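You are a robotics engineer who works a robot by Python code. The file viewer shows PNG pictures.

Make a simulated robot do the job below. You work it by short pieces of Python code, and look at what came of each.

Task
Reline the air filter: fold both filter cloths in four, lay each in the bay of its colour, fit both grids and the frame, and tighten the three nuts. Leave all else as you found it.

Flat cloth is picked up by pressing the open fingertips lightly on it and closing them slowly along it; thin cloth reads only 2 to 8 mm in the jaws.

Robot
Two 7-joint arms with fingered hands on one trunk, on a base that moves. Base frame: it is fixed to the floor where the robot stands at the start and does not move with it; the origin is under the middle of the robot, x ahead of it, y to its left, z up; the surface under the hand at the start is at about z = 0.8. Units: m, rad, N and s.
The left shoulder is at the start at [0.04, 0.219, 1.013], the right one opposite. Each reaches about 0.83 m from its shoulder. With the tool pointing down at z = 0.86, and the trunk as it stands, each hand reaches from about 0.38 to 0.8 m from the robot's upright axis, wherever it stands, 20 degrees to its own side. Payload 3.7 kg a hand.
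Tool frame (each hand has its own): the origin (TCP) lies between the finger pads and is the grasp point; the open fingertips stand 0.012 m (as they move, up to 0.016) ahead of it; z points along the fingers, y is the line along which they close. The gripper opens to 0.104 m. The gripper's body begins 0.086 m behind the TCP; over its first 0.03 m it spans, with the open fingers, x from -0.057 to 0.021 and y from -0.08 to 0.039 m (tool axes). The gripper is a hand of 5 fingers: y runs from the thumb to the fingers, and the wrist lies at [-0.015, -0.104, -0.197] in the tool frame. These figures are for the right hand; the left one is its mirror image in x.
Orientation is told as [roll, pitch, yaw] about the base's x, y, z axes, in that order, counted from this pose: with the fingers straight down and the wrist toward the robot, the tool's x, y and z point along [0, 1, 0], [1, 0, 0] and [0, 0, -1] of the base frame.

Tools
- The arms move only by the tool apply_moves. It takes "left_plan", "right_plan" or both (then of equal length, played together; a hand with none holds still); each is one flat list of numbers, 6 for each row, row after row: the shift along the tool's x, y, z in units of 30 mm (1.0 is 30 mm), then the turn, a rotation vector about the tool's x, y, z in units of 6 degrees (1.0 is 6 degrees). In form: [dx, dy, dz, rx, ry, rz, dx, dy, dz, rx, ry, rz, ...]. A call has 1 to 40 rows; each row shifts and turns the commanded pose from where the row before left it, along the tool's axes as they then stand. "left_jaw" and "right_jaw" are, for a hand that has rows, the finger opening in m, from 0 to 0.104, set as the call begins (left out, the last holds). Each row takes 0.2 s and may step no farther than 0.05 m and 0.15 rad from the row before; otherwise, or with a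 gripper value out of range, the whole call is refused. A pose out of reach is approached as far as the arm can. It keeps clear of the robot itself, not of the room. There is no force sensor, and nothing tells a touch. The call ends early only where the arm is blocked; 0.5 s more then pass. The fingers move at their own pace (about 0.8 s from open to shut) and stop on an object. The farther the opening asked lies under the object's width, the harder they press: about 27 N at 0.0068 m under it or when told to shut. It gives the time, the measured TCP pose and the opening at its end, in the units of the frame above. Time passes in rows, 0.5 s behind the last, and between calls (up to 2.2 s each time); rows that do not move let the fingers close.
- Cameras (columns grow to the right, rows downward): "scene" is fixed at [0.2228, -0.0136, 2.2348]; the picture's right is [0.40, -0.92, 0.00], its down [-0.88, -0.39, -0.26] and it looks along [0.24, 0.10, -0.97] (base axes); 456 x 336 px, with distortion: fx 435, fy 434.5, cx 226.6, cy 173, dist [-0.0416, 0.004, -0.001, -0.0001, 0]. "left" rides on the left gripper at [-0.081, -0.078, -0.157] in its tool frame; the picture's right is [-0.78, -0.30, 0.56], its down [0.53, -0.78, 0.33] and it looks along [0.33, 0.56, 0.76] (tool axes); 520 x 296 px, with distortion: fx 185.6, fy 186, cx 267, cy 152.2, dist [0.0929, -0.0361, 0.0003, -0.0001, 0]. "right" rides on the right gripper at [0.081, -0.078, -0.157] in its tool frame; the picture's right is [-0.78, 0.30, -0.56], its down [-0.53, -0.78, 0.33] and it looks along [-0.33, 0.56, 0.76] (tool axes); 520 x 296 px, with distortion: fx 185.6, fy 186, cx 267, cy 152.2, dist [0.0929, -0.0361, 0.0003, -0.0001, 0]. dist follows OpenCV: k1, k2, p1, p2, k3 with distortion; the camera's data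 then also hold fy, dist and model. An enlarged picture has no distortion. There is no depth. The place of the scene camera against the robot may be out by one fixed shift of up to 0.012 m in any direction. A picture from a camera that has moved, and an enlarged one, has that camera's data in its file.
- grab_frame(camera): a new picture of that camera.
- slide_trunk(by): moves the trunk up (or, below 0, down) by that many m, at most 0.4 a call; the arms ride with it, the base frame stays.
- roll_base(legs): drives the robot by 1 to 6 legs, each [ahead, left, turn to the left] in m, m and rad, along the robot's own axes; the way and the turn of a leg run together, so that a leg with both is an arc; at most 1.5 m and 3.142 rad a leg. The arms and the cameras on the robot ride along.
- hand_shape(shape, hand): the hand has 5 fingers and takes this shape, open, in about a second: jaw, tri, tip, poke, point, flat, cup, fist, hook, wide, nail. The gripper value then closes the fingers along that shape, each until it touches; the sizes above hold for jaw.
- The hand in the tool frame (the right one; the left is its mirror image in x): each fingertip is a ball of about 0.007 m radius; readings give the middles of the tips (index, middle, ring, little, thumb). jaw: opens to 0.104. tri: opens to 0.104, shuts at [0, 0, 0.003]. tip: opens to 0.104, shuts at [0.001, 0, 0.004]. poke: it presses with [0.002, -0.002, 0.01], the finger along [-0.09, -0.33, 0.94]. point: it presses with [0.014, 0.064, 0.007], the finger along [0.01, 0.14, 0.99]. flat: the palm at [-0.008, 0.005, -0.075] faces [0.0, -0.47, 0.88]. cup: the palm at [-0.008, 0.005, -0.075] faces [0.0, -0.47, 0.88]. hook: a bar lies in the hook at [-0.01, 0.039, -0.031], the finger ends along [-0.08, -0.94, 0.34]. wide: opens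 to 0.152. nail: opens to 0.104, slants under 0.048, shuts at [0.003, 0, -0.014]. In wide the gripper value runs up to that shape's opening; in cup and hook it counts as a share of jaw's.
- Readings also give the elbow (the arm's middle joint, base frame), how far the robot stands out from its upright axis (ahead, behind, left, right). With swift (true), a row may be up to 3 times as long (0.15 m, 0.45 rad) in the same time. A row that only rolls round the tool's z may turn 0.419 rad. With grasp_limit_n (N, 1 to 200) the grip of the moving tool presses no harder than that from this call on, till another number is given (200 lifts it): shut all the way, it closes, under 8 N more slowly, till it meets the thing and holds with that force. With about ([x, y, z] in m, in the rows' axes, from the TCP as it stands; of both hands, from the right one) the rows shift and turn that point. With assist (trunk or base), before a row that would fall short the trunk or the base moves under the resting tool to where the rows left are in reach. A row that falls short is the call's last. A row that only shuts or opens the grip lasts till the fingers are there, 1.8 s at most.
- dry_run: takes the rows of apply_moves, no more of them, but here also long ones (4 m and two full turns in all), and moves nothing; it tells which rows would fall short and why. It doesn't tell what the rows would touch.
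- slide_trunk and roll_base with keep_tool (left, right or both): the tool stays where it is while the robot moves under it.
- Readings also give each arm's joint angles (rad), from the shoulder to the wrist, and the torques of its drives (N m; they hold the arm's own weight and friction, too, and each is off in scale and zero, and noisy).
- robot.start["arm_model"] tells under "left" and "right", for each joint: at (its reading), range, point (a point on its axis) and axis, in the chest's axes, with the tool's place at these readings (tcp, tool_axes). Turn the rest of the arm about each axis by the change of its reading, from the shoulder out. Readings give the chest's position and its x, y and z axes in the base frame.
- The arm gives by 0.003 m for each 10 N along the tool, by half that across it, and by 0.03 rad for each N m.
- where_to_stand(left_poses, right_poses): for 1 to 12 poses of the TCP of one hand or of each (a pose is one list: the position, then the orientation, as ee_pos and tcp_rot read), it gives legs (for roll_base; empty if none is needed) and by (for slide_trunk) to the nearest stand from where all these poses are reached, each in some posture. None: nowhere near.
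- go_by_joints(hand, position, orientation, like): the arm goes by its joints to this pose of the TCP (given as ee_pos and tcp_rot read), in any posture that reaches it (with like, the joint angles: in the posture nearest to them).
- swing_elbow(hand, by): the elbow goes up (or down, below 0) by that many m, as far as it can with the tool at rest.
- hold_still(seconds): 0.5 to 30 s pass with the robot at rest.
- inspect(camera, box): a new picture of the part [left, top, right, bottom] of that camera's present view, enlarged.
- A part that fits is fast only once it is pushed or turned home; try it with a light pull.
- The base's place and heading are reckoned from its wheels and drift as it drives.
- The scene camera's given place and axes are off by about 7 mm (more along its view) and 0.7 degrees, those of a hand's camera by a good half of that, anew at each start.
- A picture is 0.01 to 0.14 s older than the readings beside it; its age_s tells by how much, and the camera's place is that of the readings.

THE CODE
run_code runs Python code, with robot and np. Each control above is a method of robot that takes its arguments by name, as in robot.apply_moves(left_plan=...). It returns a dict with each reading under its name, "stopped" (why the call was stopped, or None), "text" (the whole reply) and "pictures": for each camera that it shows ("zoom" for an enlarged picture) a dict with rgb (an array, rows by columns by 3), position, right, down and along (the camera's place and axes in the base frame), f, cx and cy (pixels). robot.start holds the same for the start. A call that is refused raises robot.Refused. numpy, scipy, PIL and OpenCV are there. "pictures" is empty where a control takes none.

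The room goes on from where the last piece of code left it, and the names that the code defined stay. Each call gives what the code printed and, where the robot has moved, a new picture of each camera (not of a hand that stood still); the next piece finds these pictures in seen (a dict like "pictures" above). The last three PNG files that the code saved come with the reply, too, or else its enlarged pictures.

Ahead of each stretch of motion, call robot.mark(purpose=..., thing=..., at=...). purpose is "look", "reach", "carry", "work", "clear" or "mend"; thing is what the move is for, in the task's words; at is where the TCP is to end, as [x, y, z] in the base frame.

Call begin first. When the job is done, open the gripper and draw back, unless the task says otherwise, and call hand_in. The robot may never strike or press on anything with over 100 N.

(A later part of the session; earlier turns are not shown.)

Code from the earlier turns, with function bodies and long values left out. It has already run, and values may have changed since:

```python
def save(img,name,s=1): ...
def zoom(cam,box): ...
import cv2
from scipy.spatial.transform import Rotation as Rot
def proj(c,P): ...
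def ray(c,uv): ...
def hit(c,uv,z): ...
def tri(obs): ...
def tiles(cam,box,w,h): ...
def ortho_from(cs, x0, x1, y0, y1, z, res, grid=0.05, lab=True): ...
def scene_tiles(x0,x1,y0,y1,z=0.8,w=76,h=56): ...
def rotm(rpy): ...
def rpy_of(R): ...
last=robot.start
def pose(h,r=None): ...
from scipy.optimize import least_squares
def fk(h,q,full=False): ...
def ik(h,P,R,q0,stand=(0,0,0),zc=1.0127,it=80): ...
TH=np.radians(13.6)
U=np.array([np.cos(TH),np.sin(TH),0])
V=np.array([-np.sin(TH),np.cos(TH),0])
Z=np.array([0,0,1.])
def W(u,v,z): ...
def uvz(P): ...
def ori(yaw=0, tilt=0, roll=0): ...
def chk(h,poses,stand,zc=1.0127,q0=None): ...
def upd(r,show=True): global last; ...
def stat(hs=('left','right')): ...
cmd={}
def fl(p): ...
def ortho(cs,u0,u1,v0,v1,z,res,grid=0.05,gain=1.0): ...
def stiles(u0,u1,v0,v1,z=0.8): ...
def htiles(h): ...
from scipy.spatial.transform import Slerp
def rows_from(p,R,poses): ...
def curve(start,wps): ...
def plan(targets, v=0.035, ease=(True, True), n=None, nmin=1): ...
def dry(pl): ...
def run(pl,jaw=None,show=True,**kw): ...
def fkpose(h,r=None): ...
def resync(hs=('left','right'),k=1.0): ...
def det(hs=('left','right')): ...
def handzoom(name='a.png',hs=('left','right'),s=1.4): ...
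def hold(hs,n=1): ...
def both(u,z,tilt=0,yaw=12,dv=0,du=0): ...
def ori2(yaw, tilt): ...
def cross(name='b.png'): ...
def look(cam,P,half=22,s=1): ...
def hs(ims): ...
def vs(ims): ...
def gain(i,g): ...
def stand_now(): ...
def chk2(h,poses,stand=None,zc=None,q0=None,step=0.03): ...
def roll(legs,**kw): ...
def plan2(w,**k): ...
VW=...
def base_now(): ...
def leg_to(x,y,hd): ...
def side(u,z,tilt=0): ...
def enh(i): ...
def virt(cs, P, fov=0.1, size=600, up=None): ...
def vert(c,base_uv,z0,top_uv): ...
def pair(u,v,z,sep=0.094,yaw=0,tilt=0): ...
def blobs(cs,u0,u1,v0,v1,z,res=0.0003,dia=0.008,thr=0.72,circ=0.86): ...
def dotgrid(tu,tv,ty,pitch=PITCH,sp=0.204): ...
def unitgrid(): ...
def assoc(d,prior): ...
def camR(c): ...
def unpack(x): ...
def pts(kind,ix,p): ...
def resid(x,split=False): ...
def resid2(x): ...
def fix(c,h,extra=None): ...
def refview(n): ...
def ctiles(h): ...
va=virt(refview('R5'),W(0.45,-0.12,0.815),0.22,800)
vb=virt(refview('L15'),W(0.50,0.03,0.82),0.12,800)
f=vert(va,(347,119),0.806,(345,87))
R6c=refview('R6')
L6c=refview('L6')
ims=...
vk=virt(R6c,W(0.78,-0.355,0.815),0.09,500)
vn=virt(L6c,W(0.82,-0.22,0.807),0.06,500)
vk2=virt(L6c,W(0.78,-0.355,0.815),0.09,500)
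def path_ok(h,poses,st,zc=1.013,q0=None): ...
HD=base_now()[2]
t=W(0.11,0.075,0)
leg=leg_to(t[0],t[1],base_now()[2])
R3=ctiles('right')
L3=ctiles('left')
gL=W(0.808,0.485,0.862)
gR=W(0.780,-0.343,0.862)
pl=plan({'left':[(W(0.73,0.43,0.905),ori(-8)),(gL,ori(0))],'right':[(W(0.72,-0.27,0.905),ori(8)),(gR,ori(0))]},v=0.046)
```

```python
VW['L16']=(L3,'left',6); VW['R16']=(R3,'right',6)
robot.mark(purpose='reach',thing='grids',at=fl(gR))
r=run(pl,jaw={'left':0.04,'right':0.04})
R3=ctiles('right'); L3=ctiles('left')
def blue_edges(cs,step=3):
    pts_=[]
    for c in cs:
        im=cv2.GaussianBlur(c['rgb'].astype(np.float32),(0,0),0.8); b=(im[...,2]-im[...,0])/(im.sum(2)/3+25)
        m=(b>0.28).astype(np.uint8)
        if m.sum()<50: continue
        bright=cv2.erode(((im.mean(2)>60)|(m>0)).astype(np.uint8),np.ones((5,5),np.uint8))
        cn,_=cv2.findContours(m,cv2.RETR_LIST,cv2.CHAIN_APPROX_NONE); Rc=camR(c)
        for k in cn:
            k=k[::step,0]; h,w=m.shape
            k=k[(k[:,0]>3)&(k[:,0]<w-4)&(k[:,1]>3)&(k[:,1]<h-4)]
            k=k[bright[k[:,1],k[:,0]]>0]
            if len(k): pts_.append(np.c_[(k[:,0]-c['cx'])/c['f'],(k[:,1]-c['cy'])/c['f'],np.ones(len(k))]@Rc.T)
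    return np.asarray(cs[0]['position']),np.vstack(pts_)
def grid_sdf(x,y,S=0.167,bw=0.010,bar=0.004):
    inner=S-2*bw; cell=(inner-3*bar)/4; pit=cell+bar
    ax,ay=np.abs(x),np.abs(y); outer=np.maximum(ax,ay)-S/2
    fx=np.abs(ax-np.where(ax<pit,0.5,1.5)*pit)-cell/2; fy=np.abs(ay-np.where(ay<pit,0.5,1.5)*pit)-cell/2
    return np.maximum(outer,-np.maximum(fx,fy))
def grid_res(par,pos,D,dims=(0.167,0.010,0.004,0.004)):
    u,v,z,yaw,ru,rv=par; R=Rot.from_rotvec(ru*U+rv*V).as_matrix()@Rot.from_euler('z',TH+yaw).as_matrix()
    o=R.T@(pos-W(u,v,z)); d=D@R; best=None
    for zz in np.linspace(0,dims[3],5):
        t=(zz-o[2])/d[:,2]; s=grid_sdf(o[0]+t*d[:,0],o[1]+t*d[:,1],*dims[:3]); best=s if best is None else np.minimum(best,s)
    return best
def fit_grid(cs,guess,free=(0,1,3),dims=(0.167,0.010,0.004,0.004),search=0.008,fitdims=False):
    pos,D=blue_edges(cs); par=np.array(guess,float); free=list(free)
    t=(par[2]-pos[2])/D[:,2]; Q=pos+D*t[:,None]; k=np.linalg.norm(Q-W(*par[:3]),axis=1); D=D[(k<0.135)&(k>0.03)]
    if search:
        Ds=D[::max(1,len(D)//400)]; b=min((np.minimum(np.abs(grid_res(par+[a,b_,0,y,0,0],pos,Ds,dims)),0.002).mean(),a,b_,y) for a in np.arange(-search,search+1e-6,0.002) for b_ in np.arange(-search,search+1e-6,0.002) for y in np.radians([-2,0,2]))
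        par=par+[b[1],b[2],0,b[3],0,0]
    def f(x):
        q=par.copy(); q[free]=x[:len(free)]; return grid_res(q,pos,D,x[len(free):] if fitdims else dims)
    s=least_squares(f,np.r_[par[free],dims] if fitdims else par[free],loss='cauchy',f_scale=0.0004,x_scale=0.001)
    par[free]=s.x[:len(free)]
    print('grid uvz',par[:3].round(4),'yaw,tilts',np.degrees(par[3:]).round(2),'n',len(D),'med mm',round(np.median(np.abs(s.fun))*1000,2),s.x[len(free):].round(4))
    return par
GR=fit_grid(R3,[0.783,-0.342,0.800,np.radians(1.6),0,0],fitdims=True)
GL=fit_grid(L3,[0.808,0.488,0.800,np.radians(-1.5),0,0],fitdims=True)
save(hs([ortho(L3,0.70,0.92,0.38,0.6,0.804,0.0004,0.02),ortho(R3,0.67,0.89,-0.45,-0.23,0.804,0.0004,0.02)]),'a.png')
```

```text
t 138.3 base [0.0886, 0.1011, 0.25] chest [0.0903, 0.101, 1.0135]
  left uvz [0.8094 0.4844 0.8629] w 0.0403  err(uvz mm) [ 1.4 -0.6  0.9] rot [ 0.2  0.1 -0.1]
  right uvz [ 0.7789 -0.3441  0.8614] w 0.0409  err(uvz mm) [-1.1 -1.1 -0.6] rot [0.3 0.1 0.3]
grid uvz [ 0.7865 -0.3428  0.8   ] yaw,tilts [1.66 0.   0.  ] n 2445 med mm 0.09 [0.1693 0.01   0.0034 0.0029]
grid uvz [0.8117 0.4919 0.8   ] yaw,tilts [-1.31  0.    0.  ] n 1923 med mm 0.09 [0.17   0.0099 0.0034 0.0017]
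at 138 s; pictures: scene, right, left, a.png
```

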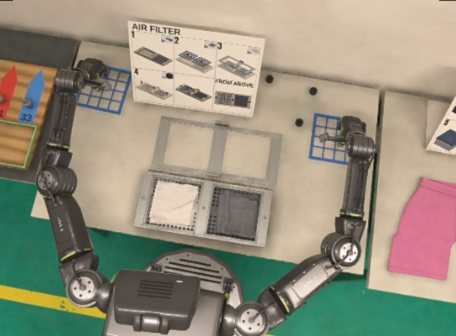

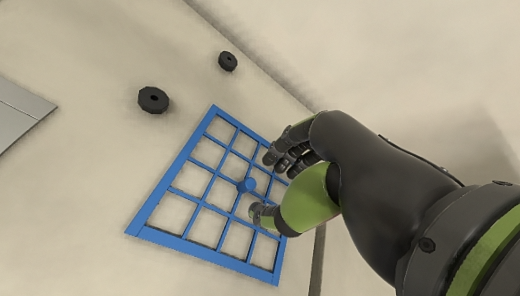

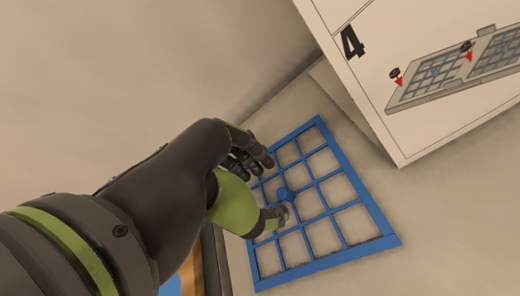

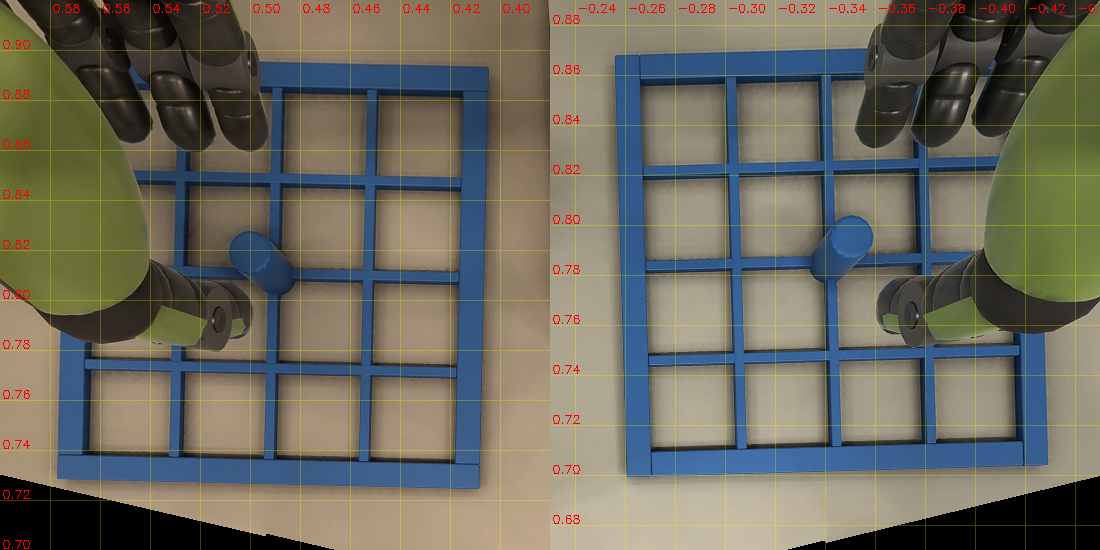

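```python
VW['L17']=(L3,'left',6); VW['R17']=(R3,'right',6)
resync(k=0.5)
gL=W(0.8098,0.488,0.8215); gR=W(0.7838,-0.3395,0.8215)
robot.mark(purpose='reach',thing='grids',at=fl(gR))
r=run(plan({'left':[(gL+0.02*Z,ori(0)),(gL,ori(0))],'right':[(gR+0.02*Z,ori(0)),(gR,ori(0))]},v=0.018))
r=run(hold(['left','right'],2),jaw={'left':0,'right':0},grasp_limit_n=15); det()
handzoom()
R3=ctiles('right'); L3=ctiles('left')
GD=(0.168,0.010,0.0035,0.002)
GR=fit_grid(R3,[0.7845,-0.3415,0.802,np.radians(1.6),0,0],dims=GD,search=0)
GL=fit_grid(L3,[0.8105,0.490,0.802,np.radians(-1.3),0,0],dims=GD,search=0)
GR=fit_grid(R3,GR,free=range(6),dims=GD,search=0); GL=fit_grid(L3,GL,free=range(6),dims=GD,search=0)
```

```text
t 139.6 base [0.0886, 0.1011, 0.25] chest [0.0903, 0.101, 1.0135]
  left uvz [0.8089 0.4879 0.8217] w 0.0403  err(uvz mm) [-0.9 -0.1  0.2] rot [ 0.2  0.1 -0.1]
  right uvz [ 0.7843 -0.339   0.8212] w 0.0409  err(uvz mm) [ 0.5  0.5 -0.3] rot [ 0.2  0.2 -0.1]
t 142.5 base [0.0886, 0.1011, 0.25] chest [0.0903, 0.101, 1.0135]
  left uvz [0.81   0.488  0.8219] w 0.0072  err(uvz mm) [0.2 0.  0.4] rot [0.2 0.1 0. ]
  right uvz [ 0.7843 -0.339   0.8213] w 0.0066  err(uvz mm) [ 0.5  0.5 -0.2] rot [ 0.1  0.1 -0.1]
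left fk [0.8078 0.4885 0.8244] tq [17.29, 2.36, 3.56, 4.41, 0.18, 0.82, -0.08] tips [[-0.0061, 0.0058, 0.0028], [0.0109, 0.0122, 0.0036], [0.0278, 0.0039, 0.0007], [0.0424, 0.0066, -0.0117], [0.0006, -0.0117, 0.0018]]
right fk [ 0.7829 -0.3376  0.8232] tq [17.59, 1.03, 5.71, 2.01, -0.02, 0.67, 0.06] tips [[0.0066, 0.0074, 0.0047], [-0.0109, 0.0098, 0.0034], [-0.0273, 0.0022, -0.0006], [-0.0424, 0.005, -0.0114], [0.001, -0.0128, 0.0018]]
grid uvz [ 0.7825 -0.3434  0.802 ] yaw,tilts [0.36 0.   0.  ] n 2235 med mm 0.13 []
grid uvz [0.8088 0.4919 0.802 ] yaw,tilts [0.53 0.   0.  ] n 1851 med mm 0.15 []
grid uvz [ 0.7826 -0.3434  0.8018] yaw,tilts [0.34 0.02 0.14] n 2236 med mm 0.1 []
grid uvz [0.8088 0.4919 0.8019] yaw,tilts [ 0.54 -0.4   0.33] n 1855 med mm 0.09 []
at 143 s; pictures: scene, right, left, a.png
```

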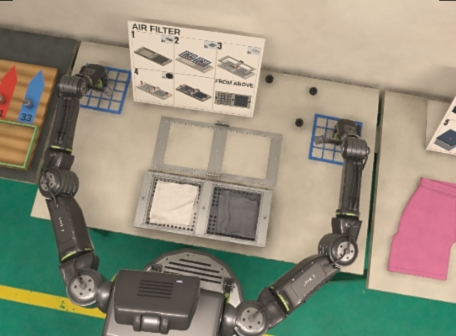

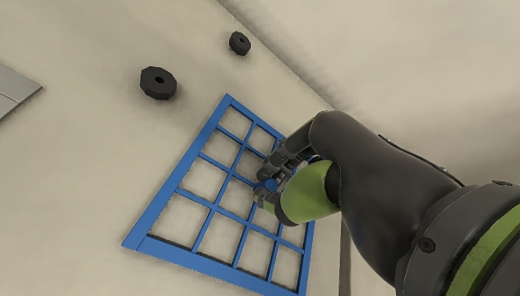

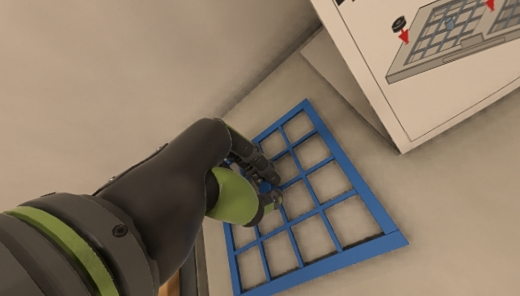

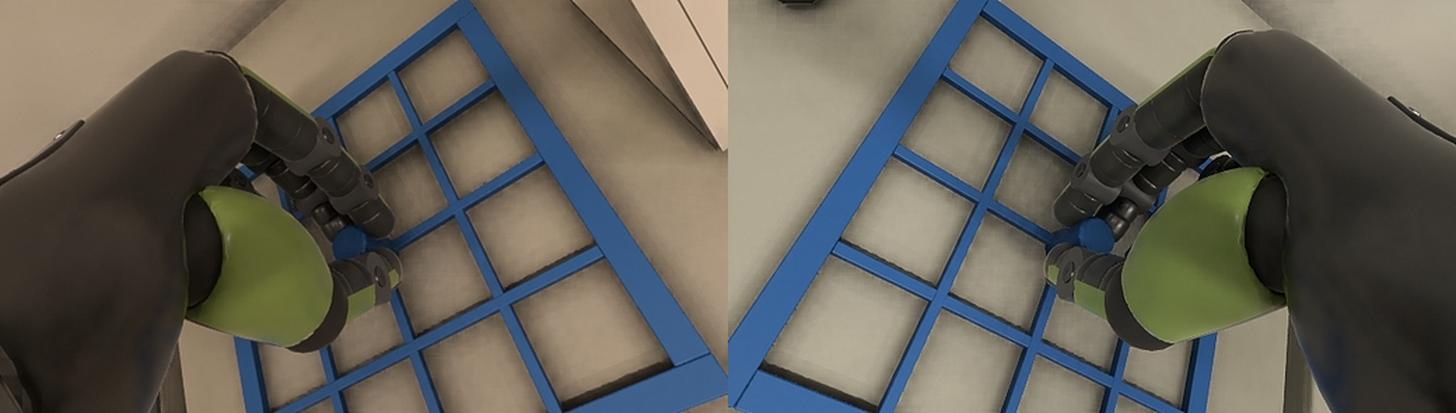

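```python
def gpose(par):
    u,v,z,yaw,ru,rv=par; return W(u,v,z),Rot.from_rotvec(ru*U+rv*V).as_matrix()@Rot.from_euler('z',TH+yaw).as_matrix()
def gpar(P,R):
    zax=R[:,2]; rv=np.cross(Z,zax); Rt=Rot.from_rotvec(rv).as_matrix(); Ry=Rt.T@R
    return np.r_[uvz(P),np.arctan2(Ry[1,0],Ry[0,0])-TH,rv@U,rv@V]
def rel(hp,op): return hp[1].T@(op[0]-hp[0]),hp[1].T@op[1]
def hand_for(op,rl): R=op[1]@rl[1].T; return op[0]-R@rl[0],R
def obj_at(hp,rl): return hp[0]+hp[1]@rl[0],hp[1]@rl[1]
REL={'left':rel(cmd['left'],gpose(GL*[1,1,1,1,0,0])),'right':rel(cmd['right'],gpose(GR*[1,1,1,1,0,0]))}
TRAY=np.array([0.4548,0.0526,np.radians(2.3)])
def tray_pt(a,b,T=None):
    T=TRAY if T is None else T; c,s=np.cos(T[2]),np.sin(T[2]); return np.array([T[0]+c*a-s*b,T[1]+s*a+c*b])
hl=hand_for(gpose([*tray_pt(0,0.0993),0.848,TRAY[2]-np.pi/2,0,0]),REL['left']); hr=hand_for(gpose([*tray_pt(0,-0.0993),0.848,TRAY[2]+np.pi/2,0,0]),REL['right'])
print(uvz(hl[0]),uvz(hr[0]))
pl=plan({'left':[(W(0.807,0.488,0.86),ori(0)),(W(0.72,0.475,0.882),ori(-10)),(W(0.60,0.38,0.886),ori(-52)),(W(0.48,0.215,0.88),ori(-87)),hl],
         'right':[(W(0.782,-0.339,0.86),ori(0)),(W(0.71,-0.32,0.882),ori(14)),(W(0.60,-0.25,0.886),ori(55)),(W(0.485,-0.11,0.88),ori(90)),hr]},v=0.042)
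print(len(pl['left'])); r=dry(pl)
if 'every row is in reach' in r['text']:
    robot.mark(purpose='carry',thing='grids',at=fl(hr[0]))
    r=run(pl); det()
    R3=ctiles('right'); L3=ctiles('left')
    GR=fit_grid(R3,gpar(*obj_at(cmd['right'],REL['right'])),free=range(6),dims=GD,search=0.004); GL=fit_grid(L3,gpar(*obj_at(cmd['left'],REL['left'])),free=range(6),dims=GD,search=0.004)
    save(hs([ortho(L3,0.34,0.57,0.0,0.29,0.825,0.0004,0),ortho(R3,0.34,0.57,-0.19,0.10,0.825,0.0004,0)]),'a.png')
```

```text
[0.44690456 0.15066255 0.86760129] [ 0.45479789 -0.04555652  0.86771871]
20
every row is in reach
left fingertips at the last pose, as now bent (base frame): [[0.394, 0.244, 0.864], [0.412, 0.243, 0.863], [0.426, 0.255, 0.866], [0.441, 0.257, 0.879], [0.395, 0.263, 0.865]]
right fingertips at the last pose, as now bent (base frame): [[0.446, 0.069, 0.863], [0.462, 0.077, 0.863], [0.48, 0.073, 0.867], [0.494, 0.08, 0.879], [0.457, 0.051, 0.865]]
t 147.5 base [0.0886, 0.1011, 0.25] chest [0.0886, 0.1007, 1.0133]
  left uvz [0.448  0.1524 0.8677] w 0.0051  err(uvz mm) [1.1 1.8 0.1] rot [ 0.  -0.1  0.3]
  right uvz [ 0.4563 -0.0449  0.8669] w 0.0003  err(uvz mm) [ 1.5  0.7 -0.8] rot [ 0.1  0.1 -0.3]
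left fk [0.4461 0.1516 0.868 ] tq [10.36, 2.5, 6.05, 1.7, 0.47, 0.84, -0.07] tips [[-0.0064, 0.0033, 0.0035], [0.0109, 0.0122, 0.0036], [0.0276, 0.0025, 0.0005], [0.0431, 0.0049, -0.0119], [0.0005, -0.0107, 0.0031]]
right fk [ 0.4536 -0.0447  0.8675] tq [10.95, 1.35, 6.29, 0.13, 0.36, 0.58, 0.03] tips [[0.0071, 0.0028, 0.0031], [-0.0103, 0.0016, 0.0027], [-0.0267, 0.0029, -0.0003], [-0.0424, 0.005, -0.0114], [-0.0006, -0.003, 0.0019]]
grid uvz [ 0.4038 -0.0085  0.9421] yaw,tilts [102.48 -12.87   8.08] n 349 med mm 1.36 []
grid uvz [0.4534 0.1507 0.8476] yaw,tilts [-88.03   2.01   2.86] n 2614 med mm 0.11 []
at 148 s; pictures: scene, right, left, a.png
```

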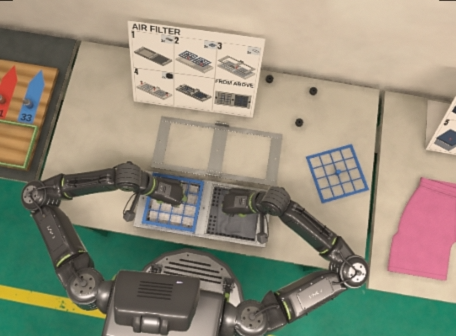

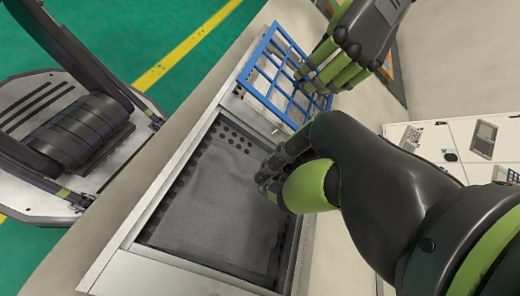

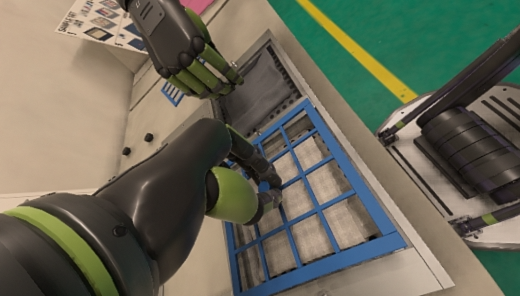

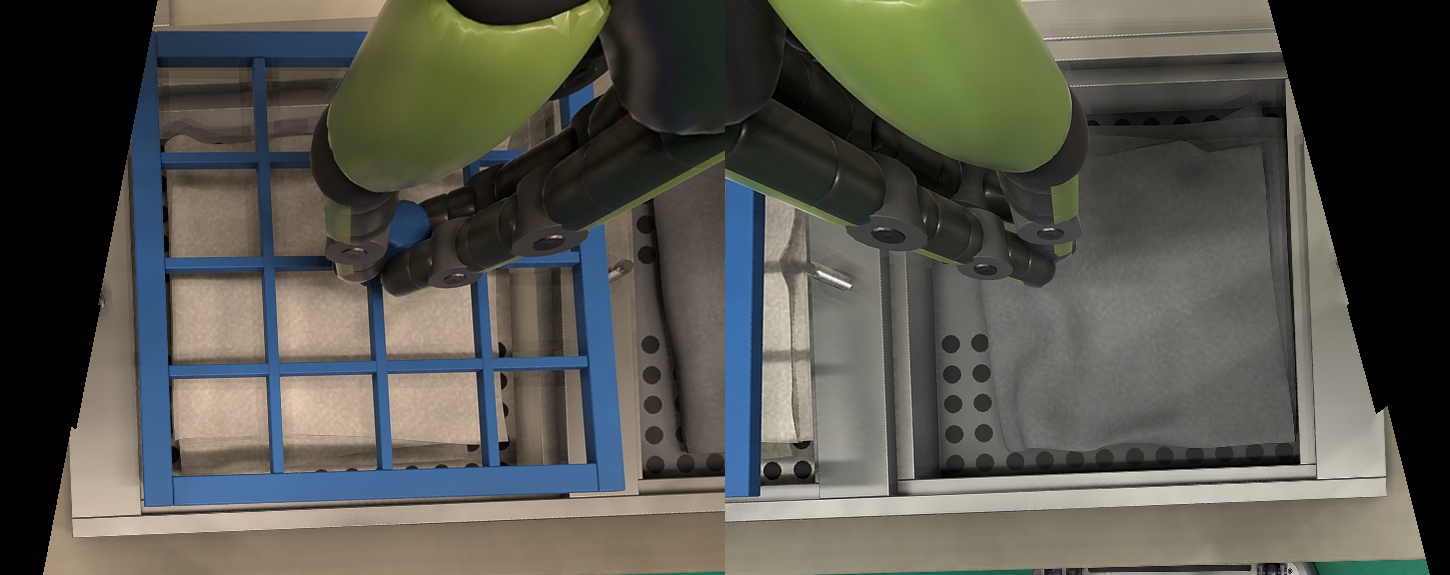

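```python
RW=0.171
def overlay_tray(img,T,u1,v1,res):
    img=img.copy()
    def px(a,b): q=tray_pt(a,b,T); return (int(round((v1-q[1])/res*16)),int(round((u1-q[0])/res*16)))
    for b0 in (-0.0993,0.0993):
        for sa in (-1,1):
            for sb in (-1,1):
                a,b=sa*RW/2,b0+sb*RW/2
                for k in (0,0.03,0.06):
                    cv2.line(img,px(a-sa*k,b),px(a-sa*(k+0.008),b),(255,0,0),1,cv2.LINE_AA,4); cv2.line(img,px(a,b-sb*k),px(a,b-sb*(k+0.008)),(255,0,0),1,cv2.LINE_AA,4)
    for b in (-0.1985,0,0.1985): cv2.circle(img,px(0,b),int(0.003/res*16),(255,0,0),1,cv2.LINE_AA,4)
    return img
TL=np.array([0.4572,0.0524,np.radians(2.28)])
print(tray_pt(0,0.0993,TL))
save(overlay_tray(gain(ortho(L3,0.35,0.56,0.03,0.27,0.825,0.0002,0),1.3),TL,0.56,0.27,0.0002),'a.png')
save(overlay_tray(gain(ortho(R3,0.35,0.56,-0.17,0.08,0.825,0.0002,0),1.3),TL,0.56,0.08,0.0002),'b.png')
S3=stiles(0.55,0.98,-0.48,-0.05); save(ortho(S3,0.55,1.0,-0.5,-0.03,0.804,0.0006,0.05),'c.png')
```

```text
[0.45324955 0.15162139]
at 148 s; pictures: a.png, b.png, c.png
```

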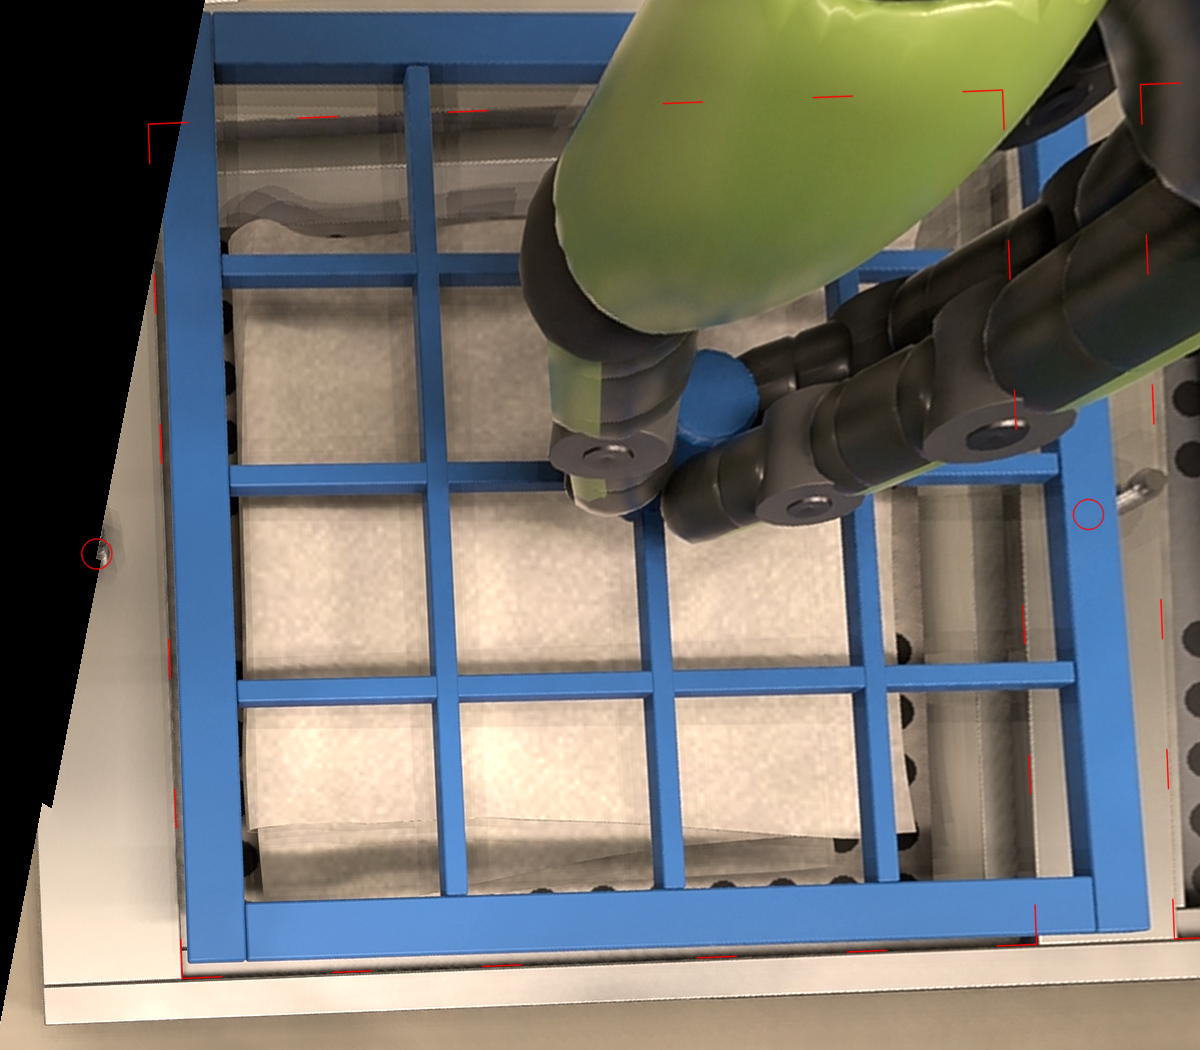

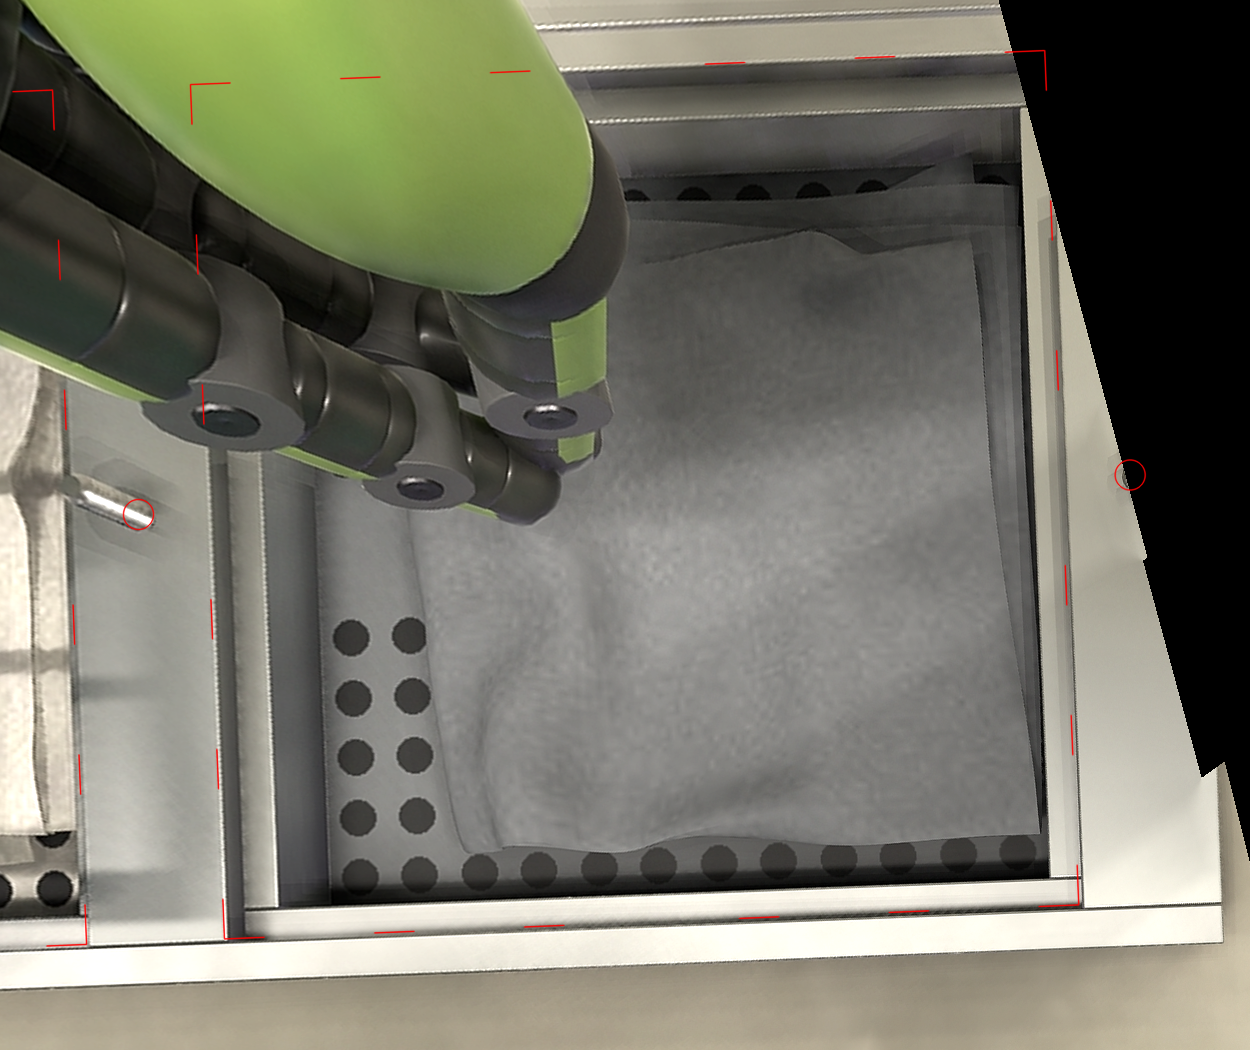

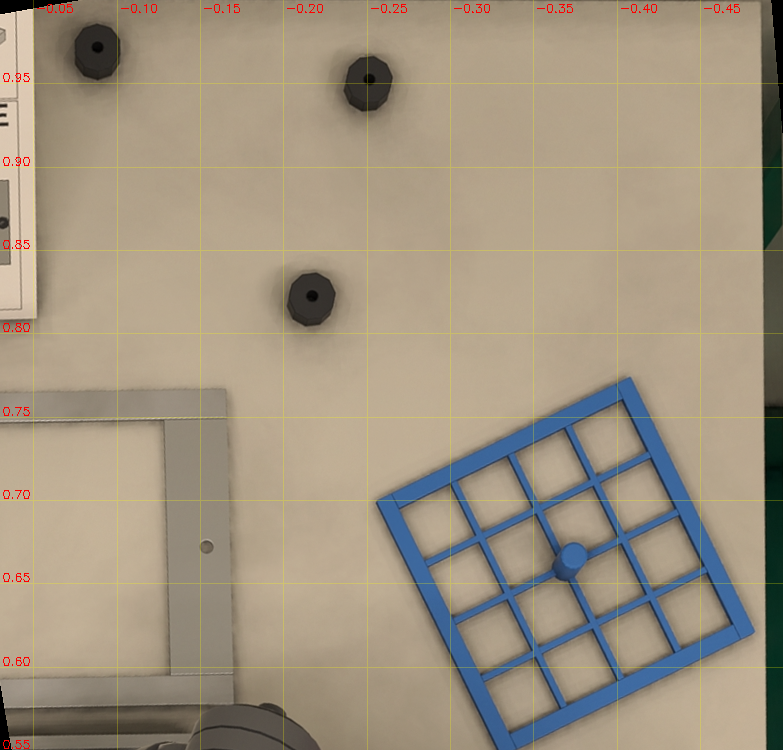

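```python
TRAY=TL.copy()
REL['left']=rel(cmd['left'],gpose(GL))
hl=hand_for(gpose([*tray_pt(0,0.0993),0.8305,TRAY[2]-np.pi/2,0,0]),REL['left'])
hl0=(hl[0]+0.012*Z,hl[1])
robot.mark(purpose='carry',thing='left grid',at=fl(hl[0]))
pl=plan({'left':[hl0,hl],'right':[(W(0.50,-0.12,0.885),ori(76)),(W(0.56,-0.22,0.885),ori(56))]},n=6)
r=run(pl,jaw={'right':0.04}); det(['left'])
L3=ctiles('left')
GL=fit_grid(L3,gpar(*obj_at(cmd['left'],REL['left'])),free=range(6),dims=GD,search=0.002); print(tray_pt(0,0.0993))
save(overlay_tray(gain(ortho(L3,0.35,0.56,0.03,0.27,0.825,0.0002,0),1.3),TRAY,0.56,0.27,0.0002),'a.png')
```

```text
Traceback (most recent call last):
  File "code77", line 7, in <module>
    r=run(pl,jaw={'right':0.04}); det(['left'])
  File "code10", line 43, in run
    r=robot.apply_moves(**kw)
Refused: row 3 steps farther than a row can; nothing moved
at 148 s; pictures: scene
```

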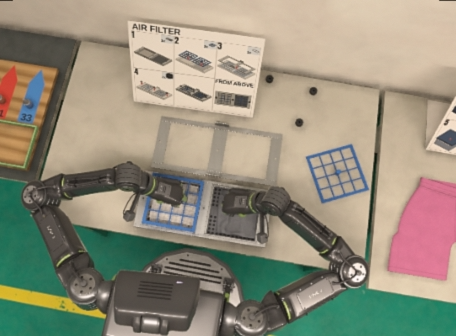

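```python
pl=plan({'left':[hl0,hl],'right':[(W(0.49,-0.10,0.885),ori(80)),(W(0.535,-0.18,0.885),ori(65))]},v=0.044); print(len(pl['left']))
r=run(pl,jaw={'right':0.04}); det(['left'])
L3=ctiles('left')
GL=fit_grid(L3,gpar(*obj_at(cmd['left'],REL['left'])),free=range(6),dims=GD,search=0.002); print(tray_pt(0,0.0993))
save(overlay_tray(gain(ortho(L3,0.35,0.56,0.03,0.27,0.825,0.0002,0),1.3),TRAY,0.56,0.27,0.0002),'a.png')
```

```text
7
t 150.1 base [0.0886, 0.1011, 0.25] chest [0.0885, 0.1003, 1.0133]
  left uvz [0.4459 0.1516 0.849 ] w 0.0054  err(uvz mm) [ 0.1 -0.6 -1.1] rot [ 0.1 -0.1  0.1]
  right uvz [ 0.5362 -0.18    0.8866] w 0.038  err(uvz mm) [ 1.2 -0.   1.6] rot [-0.2 -0.  -0.2]
left fk [0.4445 0.1521 0.8504] tq [10.57, 2.46, 5.55, 2.11, 0.33, 0.98, -0.07] tips [[-0.0064, 0.0033, 0.0035], [0.0124, 0.0122, 0.004], [0.0276, 0.0025, 0.0005], [0.0431, 0.0049, -0.0119], [0.0005, -0.0107, 0.0031]]
grid uvz [0.4522 0.1507 0.8307] yaw,tilts [-85.21  -0.23  -0.67] n 2158 med mm 0.1 []
[0.45324955 0.15162139]
at 150 s; pictures: scene, right, left, a.png
```

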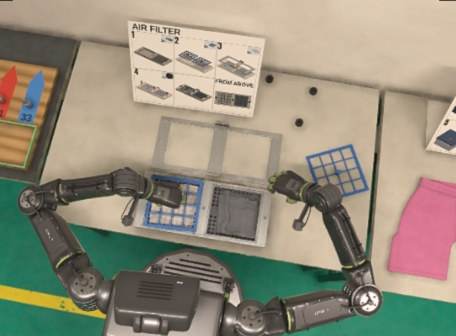

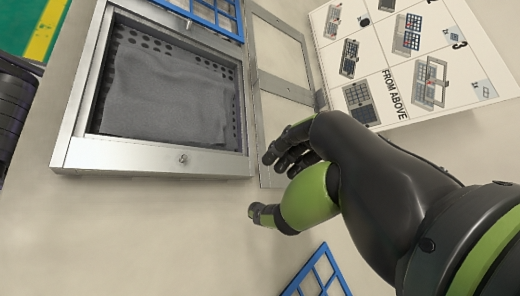

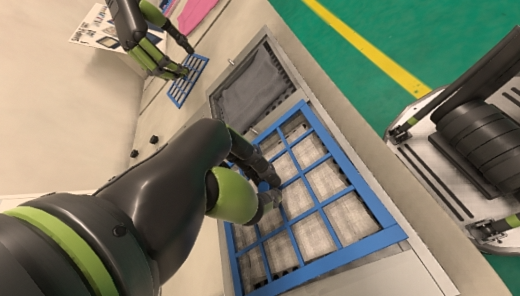

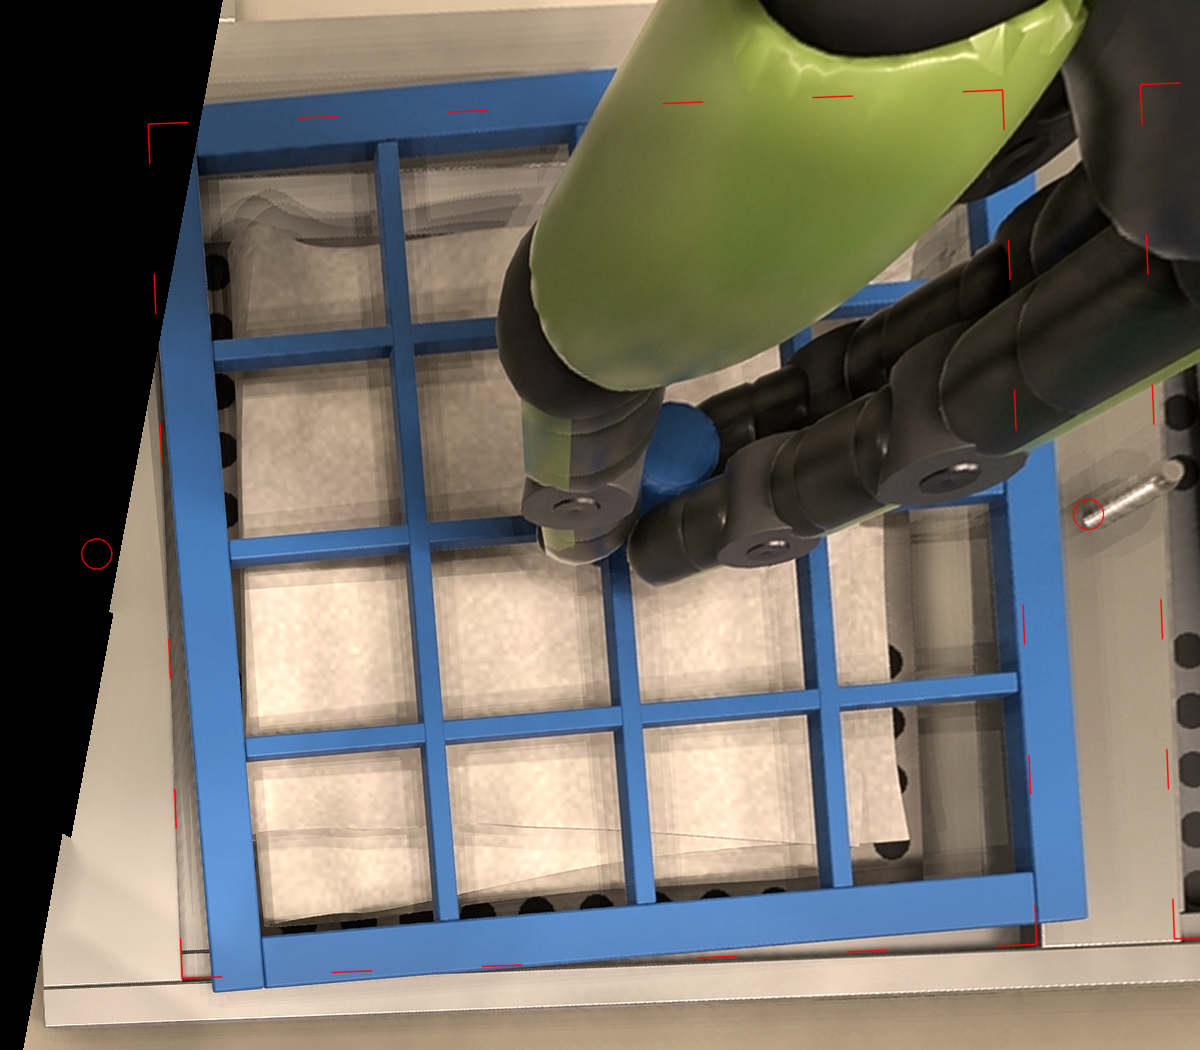

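```python
REL['left']=rel(cmd['left'],gpose(GL))
c0=tray_pt(0,0.0993)+[-0.0006,-0.0004]
h1=hand_for(gpose([*c0,0.8295,TRAY[2]-np.pi/2-0.003,0,0]),REL['left']); h2=(h1[0]-0.0075*Z,h1[1])
robot.mark(purpose='carry',thing='left grid',at=fl(h2[0]))
r=run({'left':[h1,h1,(h1[0]-0.003*Z,h1[1]),(h1[0]-0.006*Z,h1[1]),h2]}); det(['left'])
L3=ctiles('left')
GL=fit_grid(L3,gpar(*obj_at(cmd['left'],REL['left'])),free=range(6),dims=GD,search=0.002); print(tray_pt(0,0.0993))
save(overlay_tray(gain(ortho(L3,0.35,0.56,0.03,0.27,0.825,0.0002,0),1.3),TRAY,0.56,0.27,0.0002),'a.png')
```

```text
t 151.4 base [0.0886, 0.1011, 0.25] chest [0.0883, 0.1003, 1.0133]
  left uvz [0.446  0.1522 0.8412] w 0.0055  err(uvz mm) [-0.5 -0.7 -0.2] rot [ 0.2 -0.4  0.3]
  right uvz [ 0.536  -0.1798  0.8864] w 0.038  err(uvz mm) [1.  0.2 1.4] rot [-0.2 -0.  -0.2]
left fk [0.4443 0.1528 0.8426] tq [9.58, 1.82, 4.78, 2.17, 0.34, 0.73, -0.03] tips [[-0.0064, 0.0033, 0.0035], [0.0124, 0.0122, 0.004], [0.0276, 0.0025, 0.0005], [0.0431, 0.0049, -0.0119], [0.0005, -0.0107, 0.0031]]
grid uvz [0.4527 0.1514 0.8228] yaw,tilts [-87.64   0.04   0.12] n 1554 med mm 0.12 []
[0.45324955 0.15162139]
at 151 s; pictures: scene, left, a.png
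```

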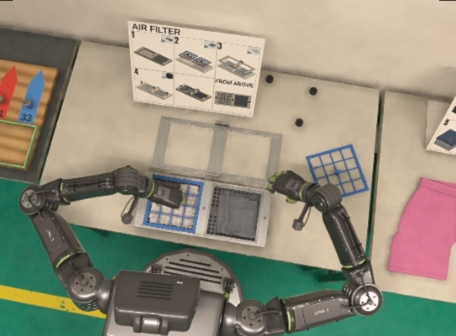

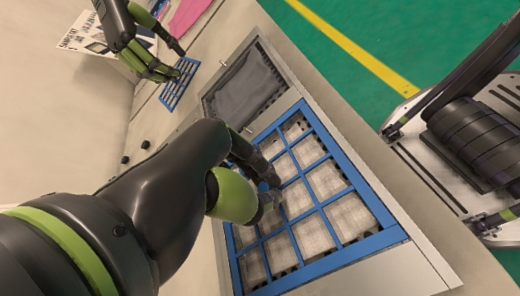

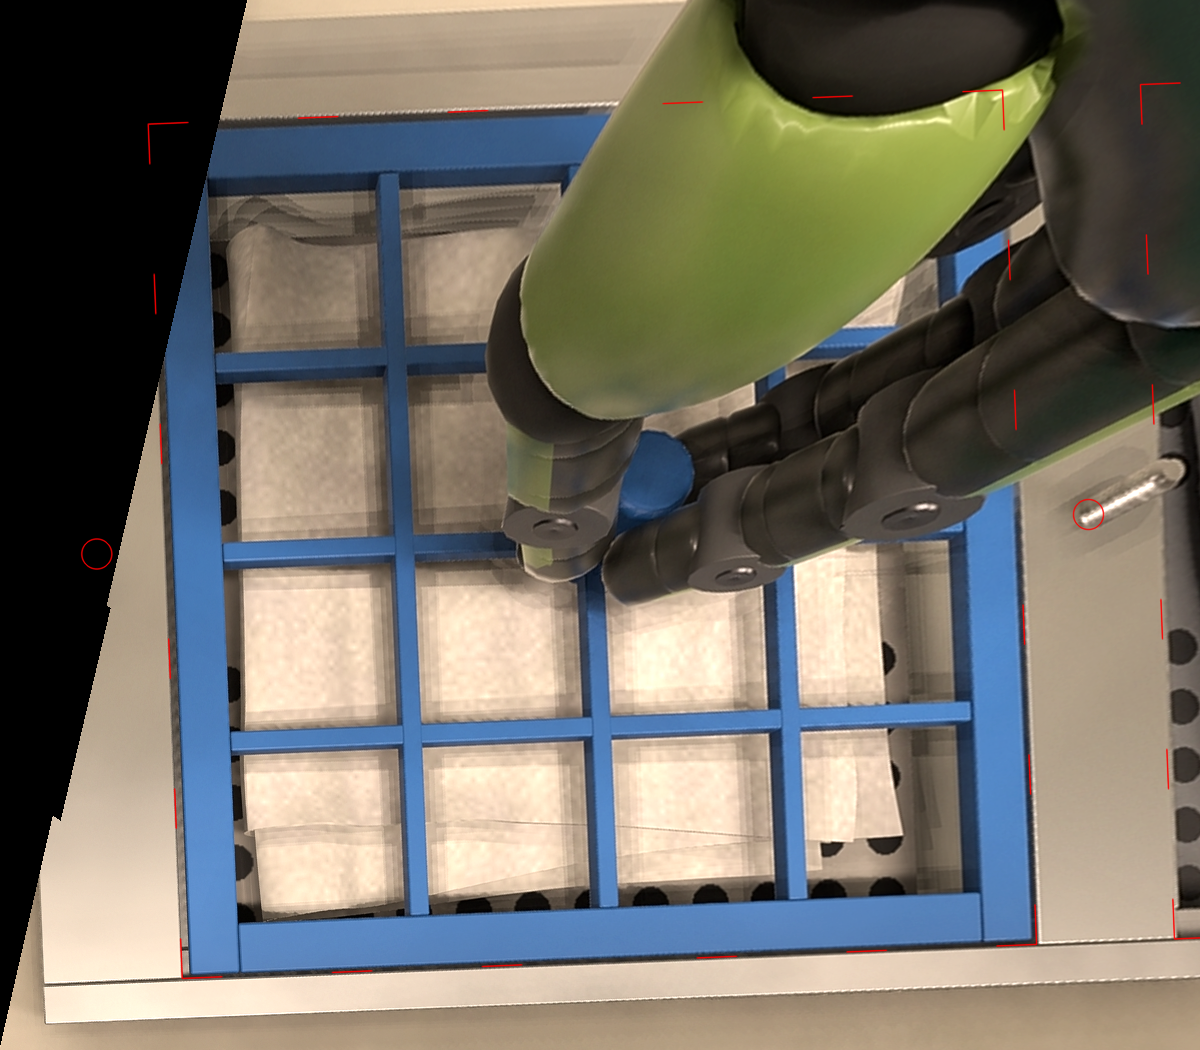

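```python
robot.mark(purpose='work',thing='left grid',at=fl(h2[0]-0.004*Z))
r=run({'left':[(h2[0]-0.002*Z,h2[1]),(h2[0]-0.004*Z,h2[1])]}); det(['left'])
GL=fit_grid(ctiles('left'),GL,free=range(6),dims=GD,search=0)
r=run({'left':[(h2[0],h2[1]),(h2[0]+0.003*Z,h2[1])]}); det(['left'])
L3=ctiles('left'); GL=fit_grid(L3,GL,free=range(6),dims=GD,search=0)
save(overlay_tray(gain(ortho(L3,0.35,0.56,0.03,0.27,0.825,0.0003,0),1.3),TRAY,0.56,0.27,0.0003),'a.png')
```

```text
t 152.2 base [0.0886, 0.1011, 0.25] chest [0.0886, 0.0994, 1.013]
  left uvz [0.4451 0.153  0.8397] w 0.0055  err(uvz mm) [-1.4  0.1  2.3] rot [ 0.1 -0.6  0.2]
  right uvz [ 0.5358 -0.1795  0.8865] w 0.038  err(uvz mm) [0.8 0.5 1.5] rot [-0.2 -0.  -0.2]
left fk [0.4446 0.1519 0.8413] tq [7.72, 2.08, 2.92, 2.15, 0.34, 0.58, -0.07] tips [[-0.0061, 0.0013, 0.0034], [0.0126, 0.0123, 0.0022], [0.0276, 0.0025, 0.0005], [0.0431, 0.0049, -0.0119], [-0.0002, -0.011, 0.0024]]
grid uvz [0.4466 0.1516 0.8247] yaw,tilts [-87.31   1.    -1.32] n 1598 med mm 0.31 []
t 153.0 base [0.0886, 0.1011, 0.25] chest [0.0891, 0.0992, 1.013]
  left uvz [0.4452 0.152  0.8421] w 0.0045  err(uvz mm) [-1.3 -1.  -2.3] rot [ 0.1 -0.2  0.1]
  right uvz [ 0.5361 -0.1799  0.8864] w 0.038  err(uvz mm) [1.1 0.1 1.4] rot [-0.2 -0.  -0.2]
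left fk [0.4444 0.1517 0.8441] tq [10.66, 2.1, 5.42, 1.92, 0.47, 0.93, -0.05] tips [[-0.0059, 0.003, 0.0048], [0.0115, 0.0125, 0.0037], [0.0276, 0.0025, 0.0005], [0.0431, 0.0049, -0.0119], [-0.0002, -0.011, 0.0024]]
grid uvz [0.4479 0.1505 0.8256] yaw,tilts [-87.46   1.    -1.78] n 1794 med mm 0.27 []
at 153 s; pictures: scene, a.png
```

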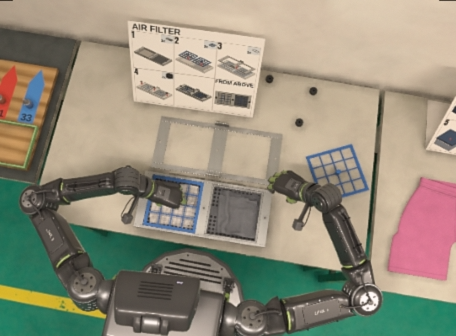

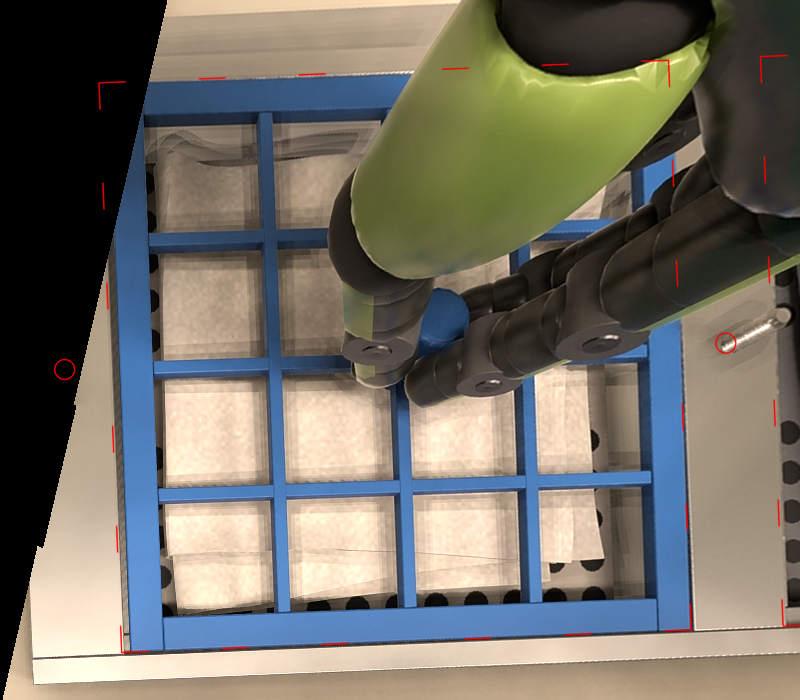

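```python
for z0 in (0.822,0.824,0.826):
    g=fit_grid(L3,[0.4527,0.1514,z0,np.radians(-87.6),0,0],free=(0,1,2,3),dims=GD,search=0.002)
g=fit_grid(L3,g,free=range(6),dims=GD,search=0)
print(uvz(L3[0]['position']))
pos,D=blue_edges(L3); t=(0.825-pos[2])/D[:,2]; Q=pos+D*t[:,None]
im=gain(ortho(L3,0.35,0.56,0.03,0.27,0.825,0.0003,0),1.3); rs=grid_res(g,pos,D,GD)
for q,e in zip(Q,rs):
    a=uvz(q); cv2.circle(im,(int((0.27-a[1])/0.0003),int((0.56-a[0])/0.0003)),1,(0,255,0) if abs(e)<0.0004 else (255,0,0),-1)
save(im,'a.png',1.3)
save(hs([virt(L3,W(0.50,0.07,0.825),0.08,600)['rgb'],virt(L3,W(0.40,0.07,0.825),0.08,600)['rgb']]),'b.png')
```

```text
grid uvz [0.4519 0.1502 0.824 ] yaw,tilts [-87.92   0.     0.  ] n 1781 med mm 0.18 []
grid uvz [0.4519 0.1502 0.824 ] yaw,tilts [-87.92   0.     0.  ] n 1786 med mm 0.18 []
grid uvz [0.4519 0.1502 0.824 ] yaw,tilts [-87.92   0.     0.  ] n 1795 med mm 0.18 []
grid uvz [0.452  0.1501 0.8237] yaw,tilts [-87.82   0.36  -0.31] n 1789 med mm 0.12 []
[0.35658927 0.23644882 0.9986756 ]
at 153 s; pictures: a.png, b.png
```

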